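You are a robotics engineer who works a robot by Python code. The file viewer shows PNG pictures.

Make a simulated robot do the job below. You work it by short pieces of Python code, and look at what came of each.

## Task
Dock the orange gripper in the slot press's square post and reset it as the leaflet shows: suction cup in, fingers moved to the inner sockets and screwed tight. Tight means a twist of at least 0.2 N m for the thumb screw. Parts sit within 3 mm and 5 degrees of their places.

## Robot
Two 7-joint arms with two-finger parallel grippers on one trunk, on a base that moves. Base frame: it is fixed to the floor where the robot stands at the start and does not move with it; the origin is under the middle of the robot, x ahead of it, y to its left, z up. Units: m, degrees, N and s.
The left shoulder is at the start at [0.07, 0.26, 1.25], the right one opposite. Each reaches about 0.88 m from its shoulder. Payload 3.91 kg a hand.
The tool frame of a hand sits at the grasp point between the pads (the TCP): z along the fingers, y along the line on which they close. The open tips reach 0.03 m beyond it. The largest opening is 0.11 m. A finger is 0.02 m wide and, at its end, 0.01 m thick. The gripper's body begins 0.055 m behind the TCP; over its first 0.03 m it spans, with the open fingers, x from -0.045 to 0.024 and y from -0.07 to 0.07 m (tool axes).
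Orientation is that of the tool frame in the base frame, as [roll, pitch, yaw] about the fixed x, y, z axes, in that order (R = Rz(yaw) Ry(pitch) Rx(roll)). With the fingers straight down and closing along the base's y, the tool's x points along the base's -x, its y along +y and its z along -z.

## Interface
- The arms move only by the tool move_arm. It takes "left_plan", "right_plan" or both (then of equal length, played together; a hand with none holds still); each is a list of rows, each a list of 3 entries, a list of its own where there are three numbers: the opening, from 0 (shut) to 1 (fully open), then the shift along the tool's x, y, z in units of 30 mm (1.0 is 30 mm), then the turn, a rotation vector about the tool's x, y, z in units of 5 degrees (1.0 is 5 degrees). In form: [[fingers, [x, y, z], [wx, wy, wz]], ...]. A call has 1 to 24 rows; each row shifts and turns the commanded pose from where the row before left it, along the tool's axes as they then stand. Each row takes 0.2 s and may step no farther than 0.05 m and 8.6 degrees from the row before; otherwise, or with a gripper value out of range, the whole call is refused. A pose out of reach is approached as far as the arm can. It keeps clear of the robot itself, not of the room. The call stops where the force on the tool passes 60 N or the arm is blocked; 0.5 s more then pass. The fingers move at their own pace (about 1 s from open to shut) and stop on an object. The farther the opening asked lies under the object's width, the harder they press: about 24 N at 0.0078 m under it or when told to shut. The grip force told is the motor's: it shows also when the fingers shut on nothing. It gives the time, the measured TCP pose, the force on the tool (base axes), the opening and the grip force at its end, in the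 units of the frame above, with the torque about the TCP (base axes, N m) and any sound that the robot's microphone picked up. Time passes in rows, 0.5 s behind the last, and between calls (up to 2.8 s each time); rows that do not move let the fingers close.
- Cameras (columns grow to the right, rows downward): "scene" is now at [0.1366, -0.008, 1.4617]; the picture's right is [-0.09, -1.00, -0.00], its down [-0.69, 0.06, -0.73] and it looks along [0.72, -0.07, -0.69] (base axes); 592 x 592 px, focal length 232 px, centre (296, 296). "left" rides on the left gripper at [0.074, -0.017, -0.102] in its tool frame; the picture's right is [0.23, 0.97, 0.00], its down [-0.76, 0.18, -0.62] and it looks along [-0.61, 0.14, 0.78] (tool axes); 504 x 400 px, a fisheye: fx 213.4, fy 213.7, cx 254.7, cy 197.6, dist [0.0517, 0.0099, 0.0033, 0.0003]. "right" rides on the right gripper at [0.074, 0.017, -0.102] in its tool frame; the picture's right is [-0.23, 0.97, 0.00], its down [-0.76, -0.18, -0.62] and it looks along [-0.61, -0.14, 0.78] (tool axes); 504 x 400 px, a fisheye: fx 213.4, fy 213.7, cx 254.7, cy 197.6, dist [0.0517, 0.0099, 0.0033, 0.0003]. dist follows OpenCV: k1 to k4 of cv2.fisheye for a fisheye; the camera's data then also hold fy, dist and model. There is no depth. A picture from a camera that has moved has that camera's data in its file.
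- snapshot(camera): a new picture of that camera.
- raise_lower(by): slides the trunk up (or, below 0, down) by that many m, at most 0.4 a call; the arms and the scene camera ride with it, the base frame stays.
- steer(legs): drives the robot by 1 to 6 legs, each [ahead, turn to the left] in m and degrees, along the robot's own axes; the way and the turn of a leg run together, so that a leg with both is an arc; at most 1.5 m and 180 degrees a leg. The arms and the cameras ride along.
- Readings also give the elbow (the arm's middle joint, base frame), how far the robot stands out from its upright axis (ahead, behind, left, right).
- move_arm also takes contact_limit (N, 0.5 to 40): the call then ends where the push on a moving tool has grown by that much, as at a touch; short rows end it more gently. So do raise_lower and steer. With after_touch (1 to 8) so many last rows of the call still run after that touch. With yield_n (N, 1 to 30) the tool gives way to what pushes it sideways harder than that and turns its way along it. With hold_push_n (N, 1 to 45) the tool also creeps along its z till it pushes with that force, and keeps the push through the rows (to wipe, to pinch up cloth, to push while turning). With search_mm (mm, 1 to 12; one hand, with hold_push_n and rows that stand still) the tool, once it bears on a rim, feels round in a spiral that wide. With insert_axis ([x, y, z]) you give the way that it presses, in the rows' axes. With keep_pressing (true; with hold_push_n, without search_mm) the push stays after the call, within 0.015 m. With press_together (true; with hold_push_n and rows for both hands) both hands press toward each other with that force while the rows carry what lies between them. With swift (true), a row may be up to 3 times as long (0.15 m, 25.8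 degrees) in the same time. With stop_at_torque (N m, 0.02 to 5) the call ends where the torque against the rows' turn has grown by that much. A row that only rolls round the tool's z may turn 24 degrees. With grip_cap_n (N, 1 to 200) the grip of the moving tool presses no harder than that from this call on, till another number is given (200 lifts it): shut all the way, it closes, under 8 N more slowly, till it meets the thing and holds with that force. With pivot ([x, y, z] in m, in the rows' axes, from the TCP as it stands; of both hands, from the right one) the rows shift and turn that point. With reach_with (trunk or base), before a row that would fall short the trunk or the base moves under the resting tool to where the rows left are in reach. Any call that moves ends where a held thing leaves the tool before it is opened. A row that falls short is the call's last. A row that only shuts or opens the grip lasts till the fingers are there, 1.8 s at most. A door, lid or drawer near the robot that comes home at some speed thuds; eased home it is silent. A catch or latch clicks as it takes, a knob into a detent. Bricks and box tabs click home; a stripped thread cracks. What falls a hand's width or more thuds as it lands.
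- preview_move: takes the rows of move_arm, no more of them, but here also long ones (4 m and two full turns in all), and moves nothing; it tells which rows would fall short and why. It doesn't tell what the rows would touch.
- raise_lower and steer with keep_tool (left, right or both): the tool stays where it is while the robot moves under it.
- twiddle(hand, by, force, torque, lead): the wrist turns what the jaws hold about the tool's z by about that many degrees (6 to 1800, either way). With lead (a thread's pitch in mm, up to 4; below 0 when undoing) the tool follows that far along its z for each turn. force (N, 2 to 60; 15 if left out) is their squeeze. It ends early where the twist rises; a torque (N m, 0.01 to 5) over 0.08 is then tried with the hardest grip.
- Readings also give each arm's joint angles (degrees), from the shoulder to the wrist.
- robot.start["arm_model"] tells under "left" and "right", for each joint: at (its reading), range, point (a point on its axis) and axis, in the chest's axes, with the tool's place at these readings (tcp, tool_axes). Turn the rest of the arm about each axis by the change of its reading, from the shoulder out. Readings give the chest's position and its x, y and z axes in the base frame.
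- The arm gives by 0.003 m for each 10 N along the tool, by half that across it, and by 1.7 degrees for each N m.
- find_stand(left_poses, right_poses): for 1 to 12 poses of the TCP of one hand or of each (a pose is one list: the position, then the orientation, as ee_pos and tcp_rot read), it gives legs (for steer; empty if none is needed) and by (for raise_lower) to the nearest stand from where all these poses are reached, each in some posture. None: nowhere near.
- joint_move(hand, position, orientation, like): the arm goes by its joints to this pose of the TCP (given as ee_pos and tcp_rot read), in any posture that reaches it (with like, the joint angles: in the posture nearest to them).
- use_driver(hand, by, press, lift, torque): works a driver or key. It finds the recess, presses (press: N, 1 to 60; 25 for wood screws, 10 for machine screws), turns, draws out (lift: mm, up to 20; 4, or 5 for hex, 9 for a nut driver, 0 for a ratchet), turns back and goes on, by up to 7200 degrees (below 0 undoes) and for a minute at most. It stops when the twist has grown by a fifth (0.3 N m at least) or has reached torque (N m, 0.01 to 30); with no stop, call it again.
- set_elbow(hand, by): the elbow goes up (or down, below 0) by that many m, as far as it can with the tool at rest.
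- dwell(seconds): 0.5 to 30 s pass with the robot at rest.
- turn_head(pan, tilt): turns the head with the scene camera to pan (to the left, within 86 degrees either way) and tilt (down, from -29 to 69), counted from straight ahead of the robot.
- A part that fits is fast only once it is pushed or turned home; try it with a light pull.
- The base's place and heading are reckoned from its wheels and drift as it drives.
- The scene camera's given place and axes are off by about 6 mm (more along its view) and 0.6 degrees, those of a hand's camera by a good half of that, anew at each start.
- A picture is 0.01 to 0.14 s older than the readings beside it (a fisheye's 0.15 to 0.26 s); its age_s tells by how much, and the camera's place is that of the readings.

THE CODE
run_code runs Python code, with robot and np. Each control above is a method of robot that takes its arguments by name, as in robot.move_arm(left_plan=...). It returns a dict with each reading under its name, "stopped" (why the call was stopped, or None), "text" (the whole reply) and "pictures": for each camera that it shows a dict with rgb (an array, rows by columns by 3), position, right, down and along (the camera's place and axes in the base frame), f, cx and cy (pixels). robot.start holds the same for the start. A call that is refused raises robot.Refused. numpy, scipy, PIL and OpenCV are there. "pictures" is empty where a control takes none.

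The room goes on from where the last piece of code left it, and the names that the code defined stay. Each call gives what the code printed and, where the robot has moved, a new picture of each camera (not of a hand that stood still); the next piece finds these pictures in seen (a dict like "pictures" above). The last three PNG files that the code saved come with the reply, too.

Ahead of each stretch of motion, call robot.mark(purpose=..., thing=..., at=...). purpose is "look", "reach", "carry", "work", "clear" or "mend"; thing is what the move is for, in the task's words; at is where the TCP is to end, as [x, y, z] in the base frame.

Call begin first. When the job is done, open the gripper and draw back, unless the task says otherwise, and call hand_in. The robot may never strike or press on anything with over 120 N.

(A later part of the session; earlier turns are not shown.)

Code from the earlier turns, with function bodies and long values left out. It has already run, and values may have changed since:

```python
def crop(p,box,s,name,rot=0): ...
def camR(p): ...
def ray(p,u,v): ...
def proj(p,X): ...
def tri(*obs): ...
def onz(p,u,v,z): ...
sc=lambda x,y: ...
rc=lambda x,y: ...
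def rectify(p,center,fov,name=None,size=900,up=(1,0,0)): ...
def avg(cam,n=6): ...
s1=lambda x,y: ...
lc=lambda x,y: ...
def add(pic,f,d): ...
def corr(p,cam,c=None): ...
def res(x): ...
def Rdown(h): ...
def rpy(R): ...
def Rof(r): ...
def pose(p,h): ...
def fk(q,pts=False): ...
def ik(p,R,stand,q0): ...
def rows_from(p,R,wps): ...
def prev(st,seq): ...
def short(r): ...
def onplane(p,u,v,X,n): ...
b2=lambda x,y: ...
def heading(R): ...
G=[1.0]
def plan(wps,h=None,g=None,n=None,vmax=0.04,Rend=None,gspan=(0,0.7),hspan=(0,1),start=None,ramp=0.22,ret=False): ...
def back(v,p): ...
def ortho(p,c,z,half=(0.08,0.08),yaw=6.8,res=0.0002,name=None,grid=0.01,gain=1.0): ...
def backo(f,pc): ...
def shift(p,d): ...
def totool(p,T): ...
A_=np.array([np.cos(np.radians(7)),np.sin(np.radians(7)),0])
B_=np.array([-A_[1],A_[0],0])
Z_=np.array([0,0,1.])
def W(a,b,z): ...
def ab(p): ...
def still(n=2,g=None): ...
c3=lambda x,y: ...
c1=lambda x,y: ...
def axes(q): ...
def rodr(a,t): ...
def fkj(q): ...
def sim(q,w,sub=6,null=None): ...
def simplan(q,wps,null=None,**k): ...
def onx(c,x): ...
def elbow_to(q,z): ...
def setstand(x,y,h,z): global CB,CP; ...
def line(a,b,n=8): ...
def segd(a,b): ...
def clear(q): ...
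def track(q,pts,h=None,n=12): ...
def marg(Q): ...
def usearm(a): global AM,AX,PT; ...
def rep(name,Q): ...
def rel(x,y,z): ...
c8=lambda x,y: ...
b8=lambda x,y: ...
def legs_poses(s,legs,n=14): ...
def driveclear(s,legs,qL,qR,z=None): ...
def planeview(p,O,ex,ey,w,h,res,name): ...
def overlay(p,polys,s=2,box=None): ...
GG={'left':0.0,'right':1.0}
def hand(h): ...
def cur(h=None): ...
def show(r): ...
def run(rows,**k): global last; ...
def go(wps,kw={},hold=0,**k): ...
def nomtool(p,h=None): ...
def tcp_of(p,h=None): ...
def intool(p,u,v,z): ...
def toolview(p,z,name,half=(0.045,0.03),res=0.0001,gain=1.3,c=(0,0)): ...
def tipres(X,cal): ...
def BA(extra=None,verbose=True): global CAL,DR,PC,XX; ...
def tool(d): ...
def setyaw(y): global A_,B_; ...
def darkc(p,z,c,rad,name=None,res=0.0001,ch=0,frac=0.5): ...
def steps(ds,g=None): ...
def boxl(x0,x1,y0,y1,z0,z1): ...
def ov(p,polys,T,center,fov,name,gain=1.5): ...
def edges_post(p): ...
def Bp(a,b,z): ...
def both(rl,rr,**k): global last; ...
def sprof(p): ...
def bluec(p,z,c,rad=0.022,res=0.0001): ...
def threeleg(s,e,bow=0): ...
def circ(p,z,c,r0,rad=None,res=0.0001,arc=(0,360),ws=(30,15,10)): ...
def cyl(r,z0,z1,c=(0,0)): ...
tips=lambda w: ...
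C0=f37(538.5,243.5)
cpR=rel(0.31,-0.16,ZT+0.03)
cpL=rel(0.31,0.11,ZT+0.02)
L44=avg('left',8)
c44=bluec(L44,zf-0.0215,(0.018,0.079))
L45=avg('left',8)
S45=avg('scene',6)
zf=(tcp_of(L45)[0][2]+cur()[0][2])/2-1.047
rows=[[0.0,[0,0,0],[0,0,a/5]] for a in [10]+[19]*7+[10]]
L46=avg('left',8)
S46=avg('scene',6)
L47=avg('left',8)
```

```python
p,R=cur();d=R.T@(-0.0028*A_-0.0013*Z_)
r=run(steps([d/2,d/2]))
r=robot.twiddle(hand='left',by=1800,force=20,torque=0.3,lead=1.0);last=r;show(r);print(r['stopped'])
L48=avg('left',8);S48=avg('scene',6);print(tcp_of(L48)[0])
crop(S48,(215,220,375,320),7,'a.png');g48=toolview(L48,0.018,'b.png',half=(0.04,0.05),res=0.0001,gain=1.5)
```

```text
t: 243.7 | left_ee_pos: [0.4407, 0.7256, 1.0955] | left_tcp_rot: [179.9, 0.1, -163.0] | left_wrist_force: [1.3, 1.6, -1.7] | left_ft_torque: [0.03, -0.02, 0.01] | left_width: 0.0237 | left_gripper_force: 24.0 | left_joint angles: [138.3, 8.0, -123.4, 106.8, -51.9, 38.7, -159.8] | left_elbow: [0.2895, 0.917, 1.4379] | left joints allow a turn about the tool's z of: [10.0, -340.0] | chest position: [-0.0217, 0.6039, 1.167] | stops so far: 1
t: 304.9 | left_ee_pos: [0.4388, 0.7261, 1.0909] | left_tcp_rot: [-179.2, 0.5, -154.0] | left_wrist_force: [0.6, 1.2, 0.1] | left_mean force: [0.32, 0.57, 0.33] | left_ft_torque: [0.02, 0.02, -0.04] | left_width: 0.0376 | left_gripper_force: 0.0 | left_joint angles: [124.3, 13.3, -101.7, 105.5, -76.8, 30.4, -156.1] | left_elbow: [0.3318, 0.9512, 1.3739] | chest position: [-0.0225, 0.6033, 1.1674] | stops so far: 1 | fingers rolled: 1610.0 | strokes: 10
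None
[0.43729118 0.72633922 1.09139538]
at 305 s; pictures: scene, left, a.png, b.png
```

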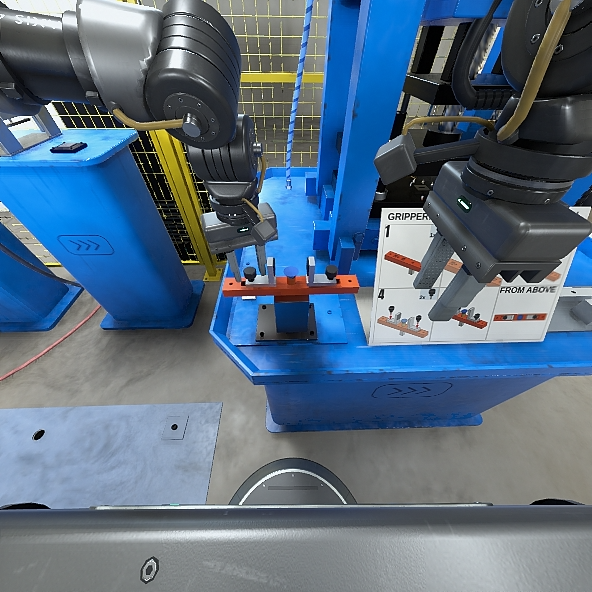

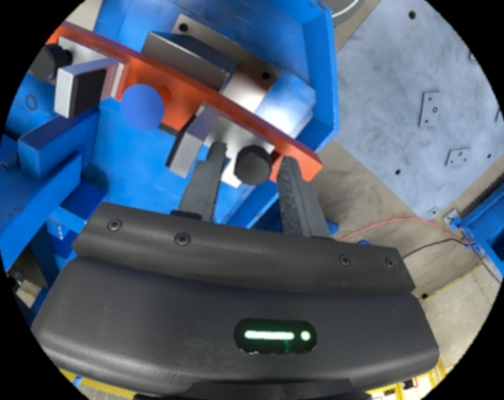

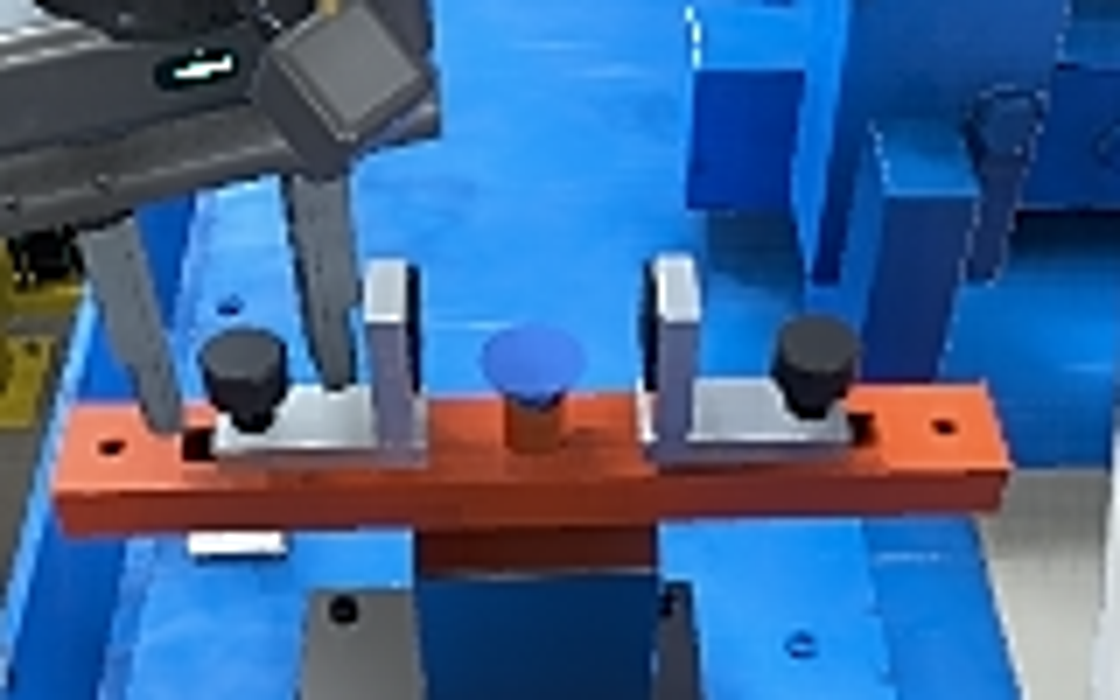

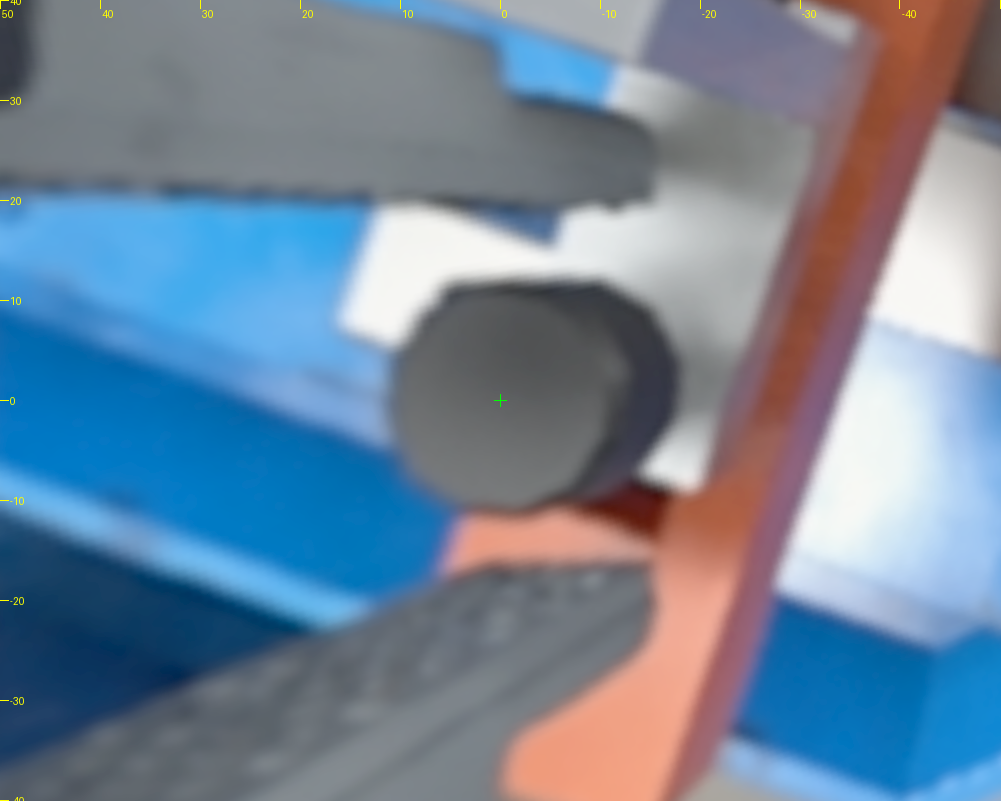

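```python
r=robot.twiddle(hand='left',by=900,force=20,torque=0.3,lead=1.0);last=r;show(r);print(r['stopped'])
L49=avg('left',8);S49=avg('scene',6);print(tcp_of(L49)[0])
crop(S49,(215,220,375,320),7,'a.png')
L49c=corr(L49,'left');_,f49=ortho(L49c,C0,1.0175,half=(0.06,0.15),res=0.00025,yaw=6.0,name='b.png',gain=1.3)
_=ortho(corr(S49,'scene'),C0,1.0175,half=(0.06,0.15),res=0.00025,yaw=6.0,name='c.png',gain=1.3)
```

```text
t: 329.4 | left_ee_pos: [0.446, 0.7306, 1.0931] | left_tcp_rot: [179.7, -0.7, -23.1] | left_wrist_force: [1.7, 10.6, 3.6] | left_mean force: [-0.03, 5.23, 2.33] | left_ft_torque: [-0.17, 0.02, 0.04] | left_width: 0.0558 | left_gripper_force: 0.1 | left_joint angles: [130.5, 11.7, -111.9, 105.0, -66.4, 34.4, -24.6] | left_elbow: [0.3137, 0.9378, 1.4048] | chest position: [-0.0227, 0.6044, 1.1687] | stops so far: 1 | fingers rolled: 194.0 | strokes: 4 | stopped: the twist at the wrist rose to the torque asked for
the twist at the wrist rose to the torque asked for
[0.44422326 0.73056288 1.09242709]
at 329 s; pictures: scene, left, a.png, b.png, c.png
```

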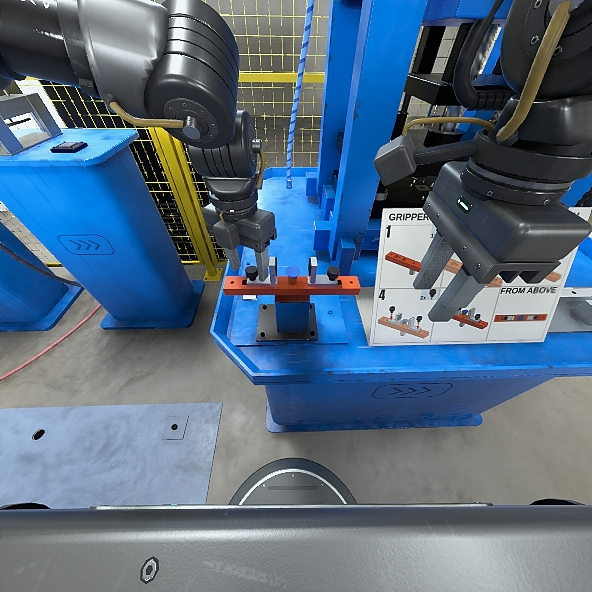

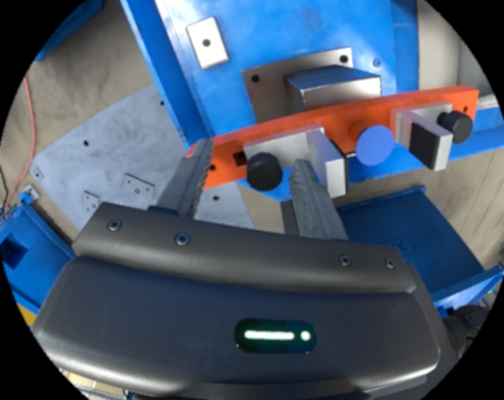

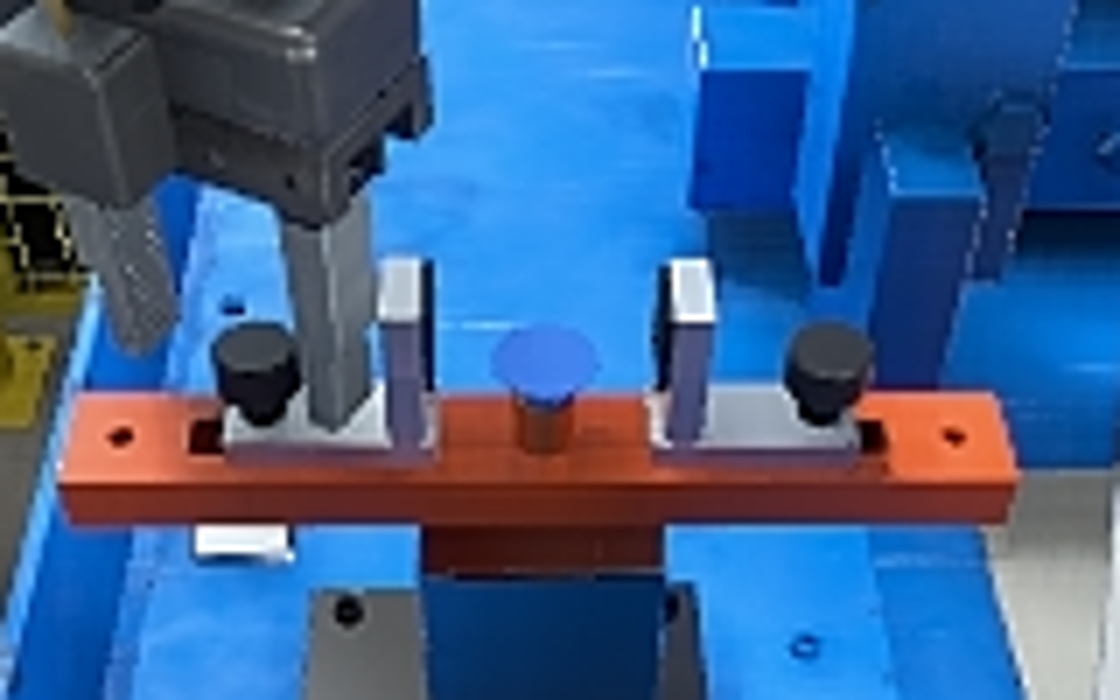

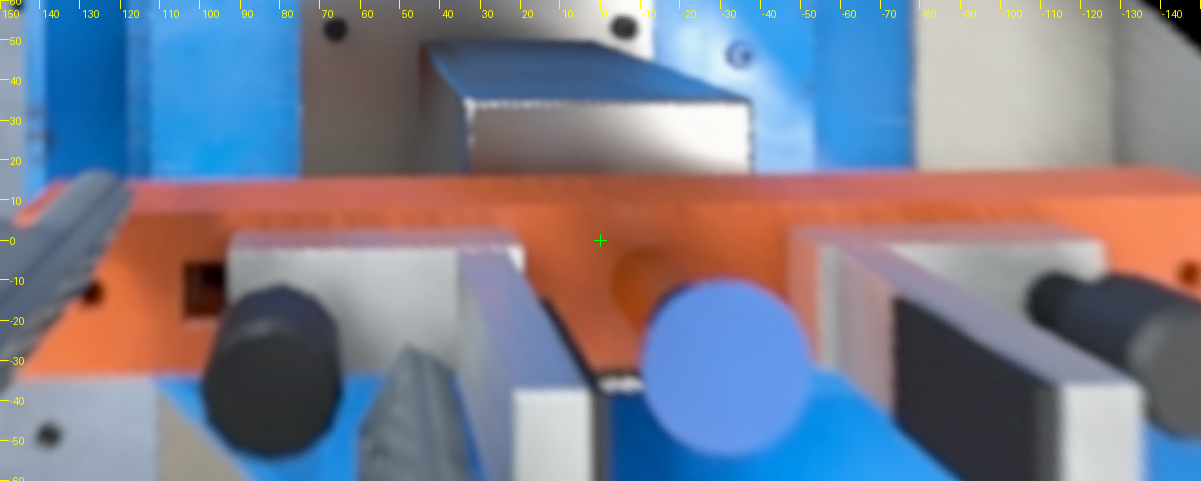

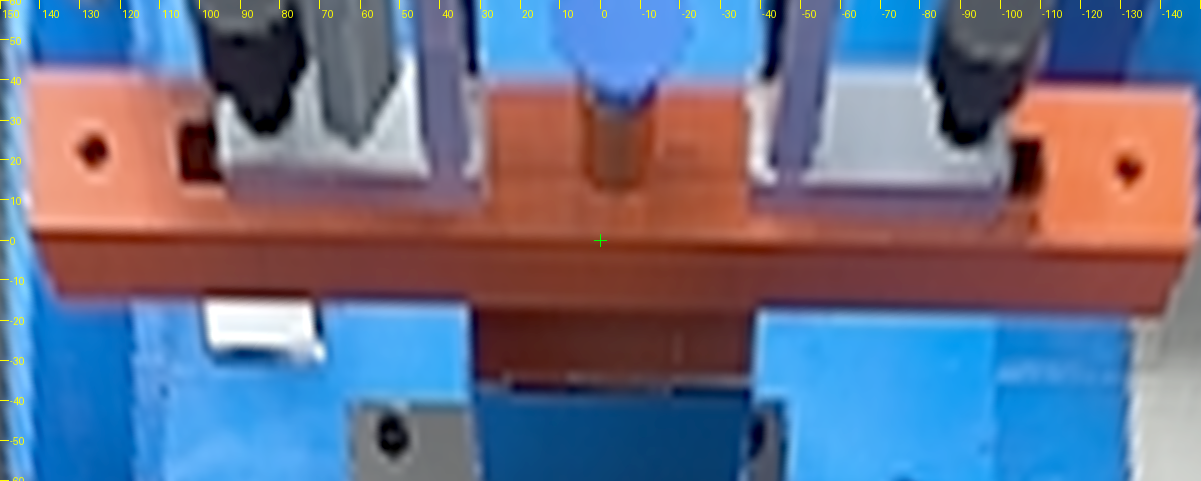

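```python
import inspect
print(last['text'])
print(G, GG, cpL, cpR)
from PIL import Image
for c in ('left','scene'):
    r=robot.snapshot(camera=c)
    p=r['pictures'][c]
    if c=='left':
        Image.fromarray(p['rgb']).resize((1008,800),Image.LANCZOS).save('l.png')
    else:
        crop(p,(215,220,375,320),7,'s.png')
```

```text
t: 329.4
left_ee_pos: [0.446, 0.7306, 1.0931]
left_tcp_rot: [179.7, -0.7, -23.1]
left_wrist_force: [1.7, 10.6, 3.6]
left_mean force: [-0.03, 5.23, 2.33]
left_ft_torque: [-0.17, 0.02, 0.04]
left_width: 0.0558
left_gripper_force: 0.1
left_joint angles: [130.5, 11.7, -111.9, 105.0, -66.4, 34.4, -24.6]
left_elbow: [0.3137, 0.9378, 1.4048]
right_ee_pos: [0.2996, 0.4702, 1.2]
right_tcp_rot: [179.7, 0.3, 94.9]
right_wrist_force: [-0.9, -1.0, -0.7]
right_mean force: [0.0, -0.05, -0.26]
right_ft_torque: [0.04, -0.01, 0.0]
right_width: 0.0377
right_gripper_force: 0.0
right_joint angles: [154.2, 28.0, -101.8, 132.0, -60.9, 53.7, -67.8]
right_elbow: [0.2369, 0.2116, 1.4795]
trunk travel left (down, up): [-0.678, 0.262]
robot x, y, heading: [-0.0204, 0.604, 4.6]
stands out: [0.573, 0.284, 0.375, 0.478]
chest position: [-0.0227, 0.6044, 1.1687]
chest axes: [[0.9967, 0.0816, -0.0001], [-0.0816, 0.9967, -0.001], [0.0, 0.001, 1.0]]
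head pan, tilt: [0.0, 48.0]
stops so far: 1
fingers rolled: 194.0
strokes: 4
stopped: the twist at the wrist rose to the torque asked for
[0.0] {'left': 0.0, 'right': 0.3427272727272727} [0.27717957 0.73850734 1.19      ] [0.29883328 0.46937705 1.2       ]
at 329 s; pictures: l.png, s.png
```

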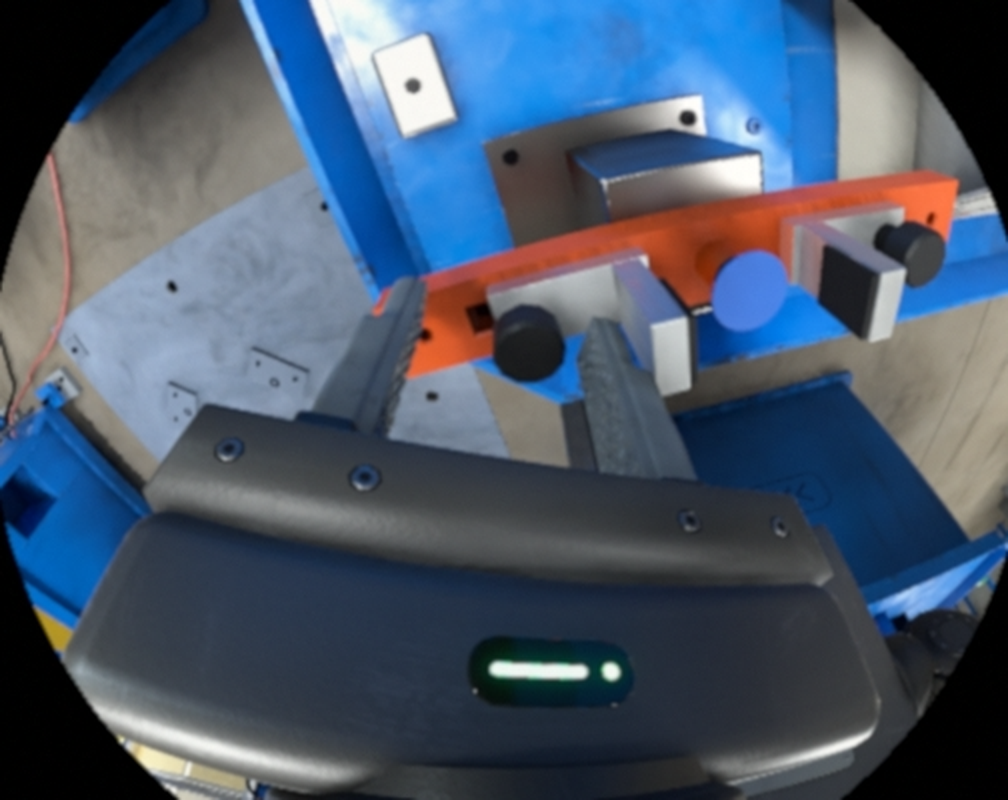

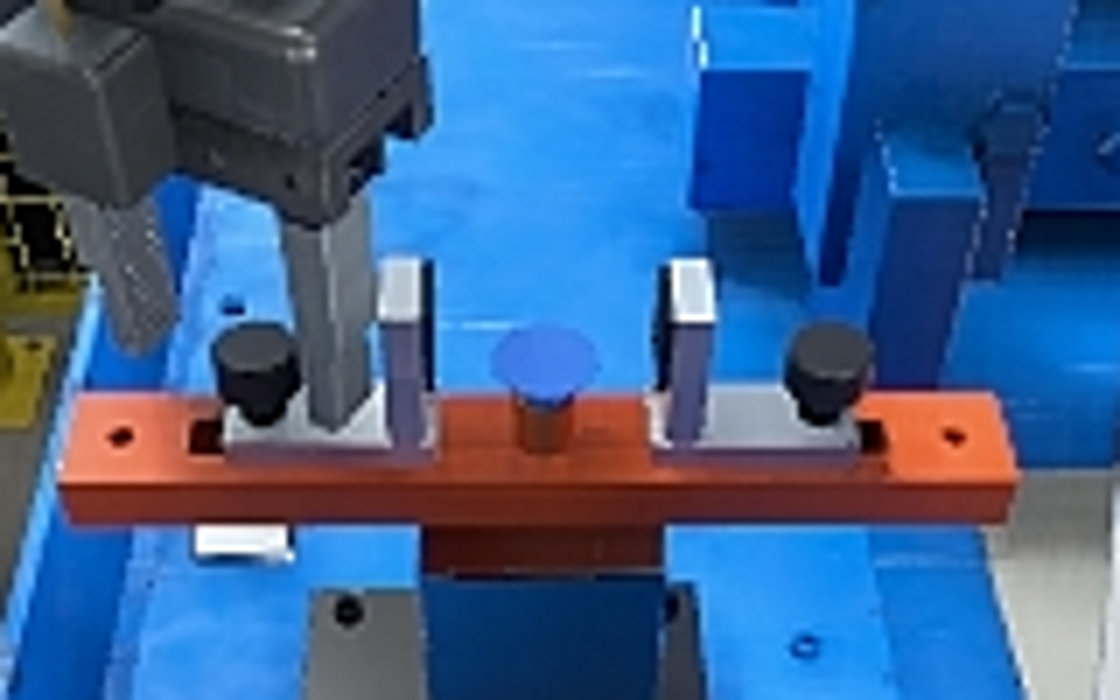

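```python
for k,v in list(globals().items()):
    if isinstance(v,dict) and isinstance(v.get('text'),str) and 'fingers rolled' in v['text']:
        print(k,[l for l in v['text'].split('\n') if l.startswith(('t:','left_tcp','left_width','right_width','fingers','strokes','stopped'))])
p,R=cur()
d=p-C0
print('a,b of TCP',d@A_,d@B_)
# jaw's outer reach toward the upright, from the present touch
reach=d@B_-0.0445
c=abs(R[:,1]@B_)
th=reach/c-0.0558/2
print('reach now',reach,'cos',c,'jaw thickness at most',th)
for w in (0.023,0.031,0.038): print(w,'swept radius',np.hypot(w/2+th,0.01),'gap to upright',0.035-np.hypot(w/2+th,0.01))
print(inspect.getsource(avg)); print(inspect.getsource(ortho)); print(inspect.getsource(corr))
pa=avg('scene',12)
crop(pa,(235,245,355,305),9,'s.png')
```

```text
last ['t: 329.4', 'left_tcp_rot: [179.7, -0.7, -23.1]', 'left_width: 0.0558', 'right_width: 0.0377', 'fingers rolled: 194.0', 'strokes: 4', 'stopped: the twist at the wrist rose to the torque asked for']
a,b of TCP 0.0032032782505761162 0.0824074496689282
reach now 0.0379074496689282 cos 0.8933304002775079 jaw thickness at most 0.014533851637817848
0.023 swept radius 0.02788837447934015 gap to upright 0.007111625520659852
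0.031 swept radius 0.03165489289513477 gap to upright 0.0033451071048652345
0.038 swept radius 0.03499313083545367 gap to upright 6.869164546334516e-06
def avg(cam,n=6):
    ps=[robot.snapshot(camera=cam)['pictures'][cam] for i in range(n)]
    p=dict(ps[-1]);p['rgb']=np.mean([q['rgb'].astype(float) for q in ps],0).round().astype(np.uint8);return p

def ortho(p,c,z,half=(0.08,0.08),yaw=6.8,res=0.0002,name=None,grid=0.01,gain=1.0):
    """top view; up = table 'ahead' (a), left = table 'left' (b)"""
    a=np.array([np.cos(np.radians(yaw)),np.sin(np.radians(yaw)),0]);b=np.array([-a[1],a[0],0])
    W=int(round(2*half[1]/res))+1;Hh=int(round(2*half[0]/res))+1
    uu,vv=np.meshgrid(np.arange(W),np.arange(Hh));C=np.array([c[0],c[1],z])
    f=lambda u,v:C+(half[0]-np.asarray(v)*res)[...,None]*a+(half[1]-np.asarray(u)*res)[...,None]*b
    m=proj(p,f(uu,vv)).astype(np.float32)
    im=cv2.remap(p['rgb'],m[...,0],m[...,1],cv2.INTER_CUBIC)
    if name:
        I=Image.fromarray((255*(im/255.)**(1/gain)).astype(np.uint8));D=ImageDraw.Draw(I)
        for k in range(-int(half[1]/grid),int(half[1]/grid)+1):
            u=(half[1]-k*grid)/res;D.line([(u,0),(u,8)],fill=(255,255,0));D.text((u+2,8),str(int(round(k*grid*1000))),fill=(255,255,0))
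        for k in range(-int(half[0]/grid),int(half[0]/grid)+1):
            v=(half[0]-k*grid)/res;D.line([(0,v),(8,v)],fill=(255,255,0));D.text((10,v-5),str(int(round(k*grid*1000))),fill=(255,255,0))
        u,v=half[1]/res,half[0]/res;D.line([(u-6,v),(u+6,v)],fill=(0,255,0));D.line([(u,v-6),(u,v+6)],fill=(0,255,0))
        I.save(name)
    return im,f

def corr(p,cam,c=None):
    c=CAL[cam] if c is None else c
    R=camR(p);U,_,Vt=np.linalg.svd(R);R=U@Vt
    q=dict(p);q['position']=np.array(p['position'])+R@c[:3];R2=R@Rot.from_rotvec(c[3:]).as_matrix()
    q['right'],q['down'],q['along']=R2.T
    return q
at 329 s; pictures: s.png
```

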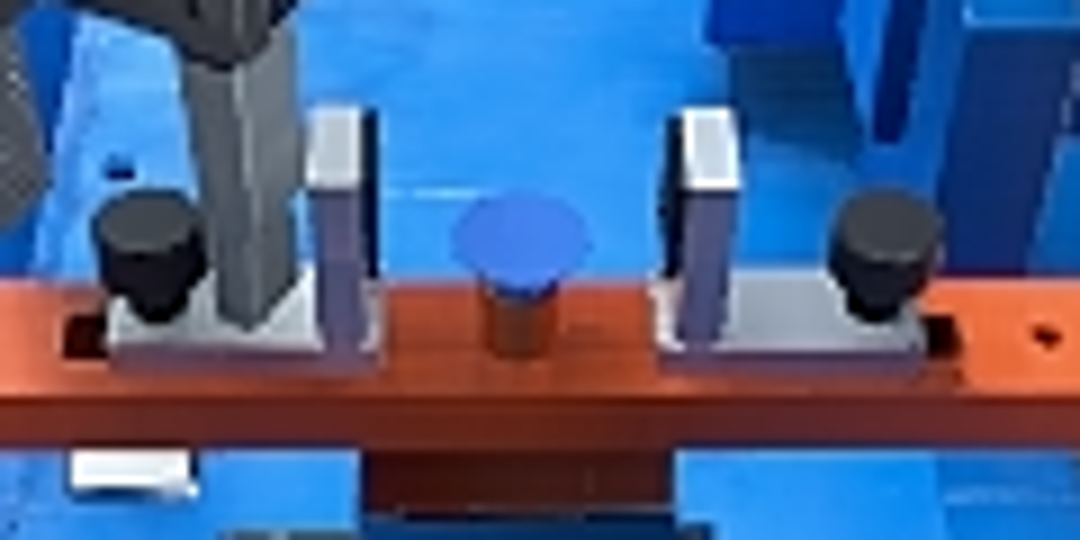

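```python
G[0]=0.0558/0.11
robot.mark(purpose="clear",thing="thumb screw",at=[float(v) for v in cpL])
p,R=cur()
p1=p+0.007*B_
r0=steps([R.T@(0.003*B_),R.T@(0.004*B_)])
rl=r0+plan([p1+0.001*B_+0.02*Z_,p1+0.003*B_+0.045*Z_-0.003*A_,p1+0.006*B_+0.075*Z_-0.05*A_,cpL],start=(p1,R),g=1.0,gspan=(0.45,0.95),n=10)
rr=still(len(rl)-5,GG['right'])+still(5,1.0)
r=both(rl,rr)
pa=avg('scene',12)
crop(pa,(215,220,375,320),7,'s.png')
```

```text
t: 332.3 | left_ee_pos: [0.2761, 0.7355, 1.1886] | left_tcp_rot: [179.8, -0.8, -23.4] | left_wrist_force: [-0.1, -0.3, 0.5] | left_ft_torque: [-0.02, -0.01, 0.02] | left_width: 0.1099 | left_gripper_force: 0.0 | left_joint angles: [145.8, 21.5, -91.4, 129.9, -64.2, 50.0, 2.2] | left_elbow: [0.2235, 0.9932, 1.4667] | right_ee_pos: [0.3006, 0.4699, 1.2008] | right_tcp_rot: [179.8, 0.1, 94.9] | right_wrist_force: [-0.3, 1.1, -0.9] | right_ft_torque: [0.0, -0.02, 0.02] | right_width: 0.11 | right_gripper_force: 0.1 | right_joint angles: [154.1, 28.1, -101.9, 131.9, -61.0, 53.8, -67.9] | right_elbow: [0.2369, 0.2116, 1.4795] | left joints allow a turn about the tool's z of: [170.0, -170.0] | right joints allow a turn about the tool's z of: [240.0, -100.0] | robot x, y, heading: [-0.0204, 0.604, 4.5] | stands out: [0.405, 0.284, 0.434, 0.479] | chest position: [-0.0231, 0.6029, 1.1668] | stops so far: 1
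at 332 s; pictures: scene, right, left, s.png
```

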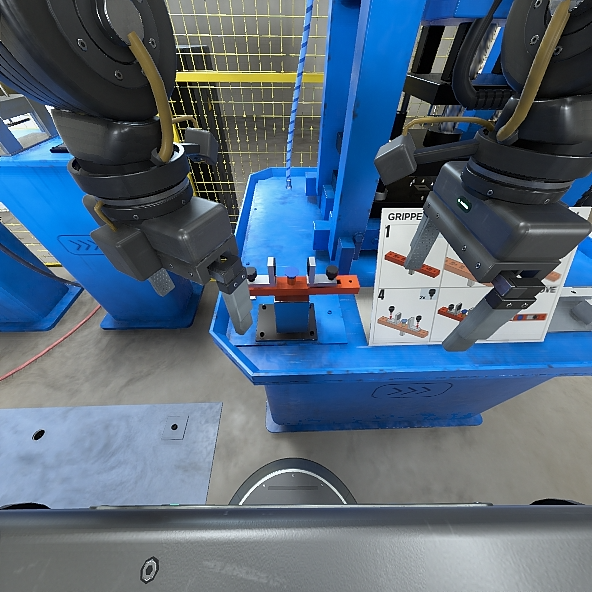

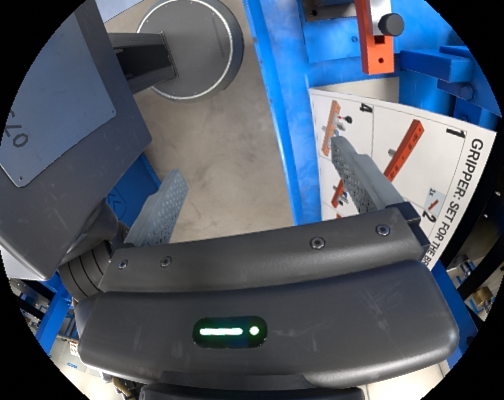

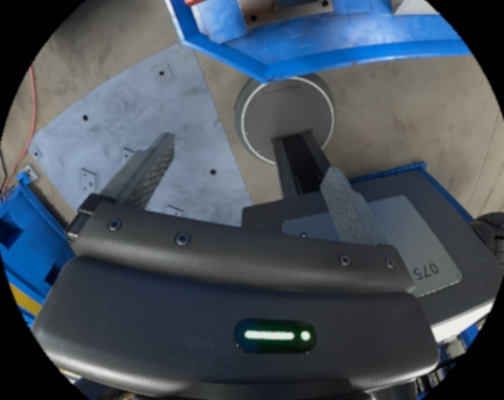

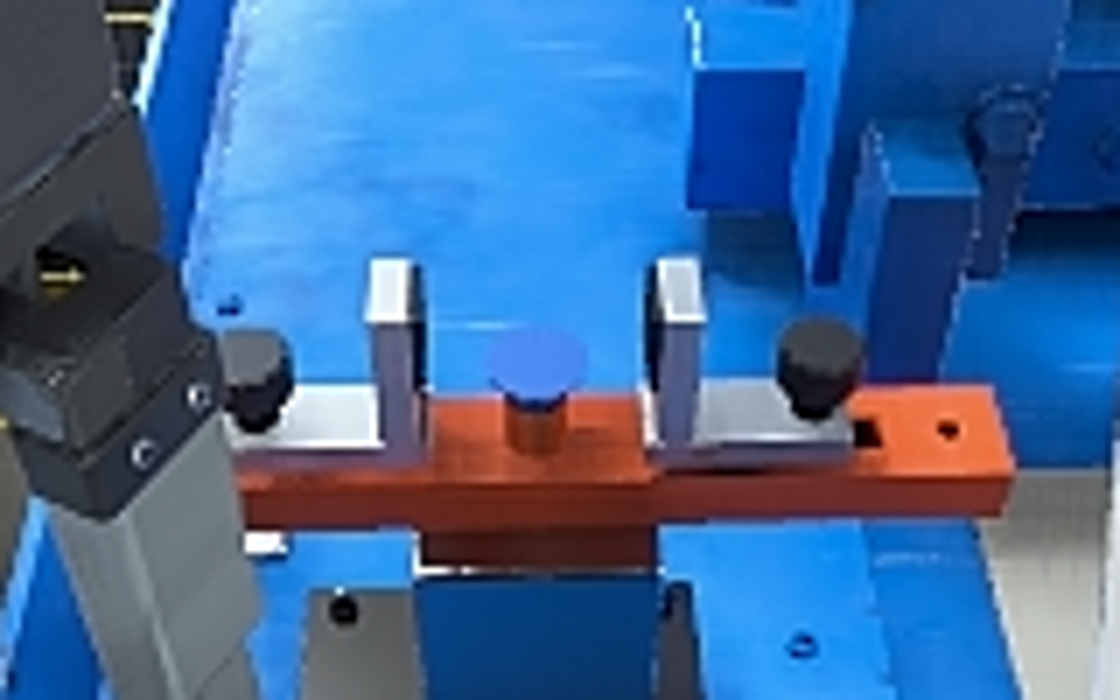

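```python
pc=corr(pa,'scene')
ortho(pc,C0,1.0375,half=(0.09,0.16),res=0.0003,yaw=6.0,name='o.png')
crop(pa,(360,195,592,355),5,'leaf.png')
pr=avg('right',6)
crop(pr,(290,0,450,110),6,'r.png')
import glob,os
print(sorted(glob.glob('*.png'),key=os.path.getmtime))
```

```text
['a.png', 'b.png', 'c.png', 'l.png', 's.png', 'o.png', 'leaf.png', 'r.png']
at 332 s; pictures: o.png, leaf.png, r.png
```

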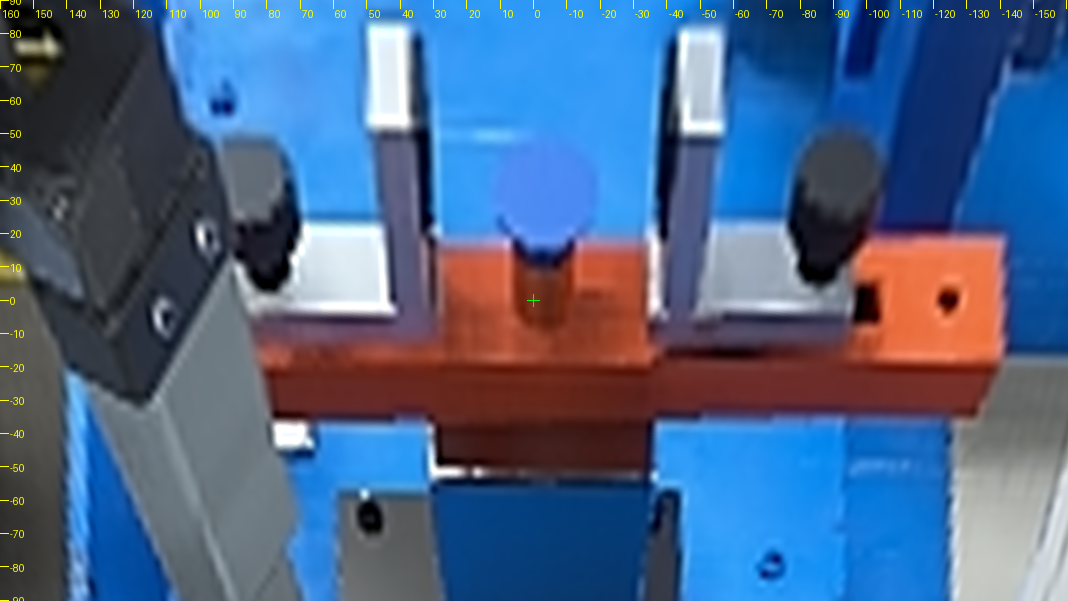

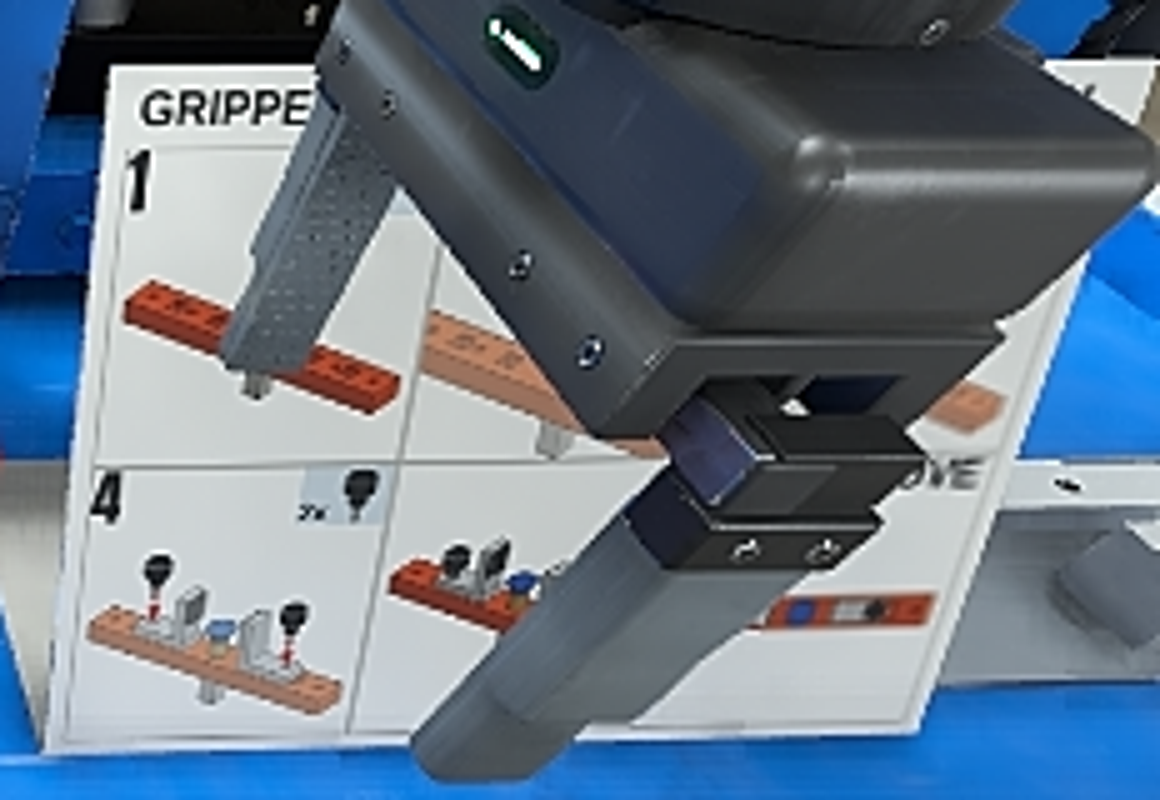

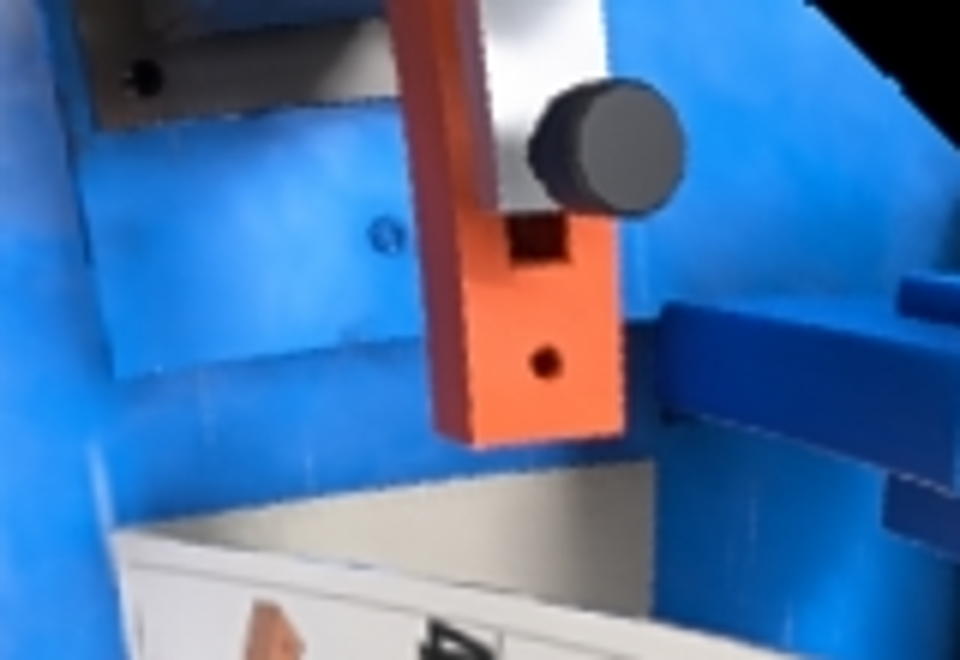

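Request:
hand_in()

```text
Handed in.
```

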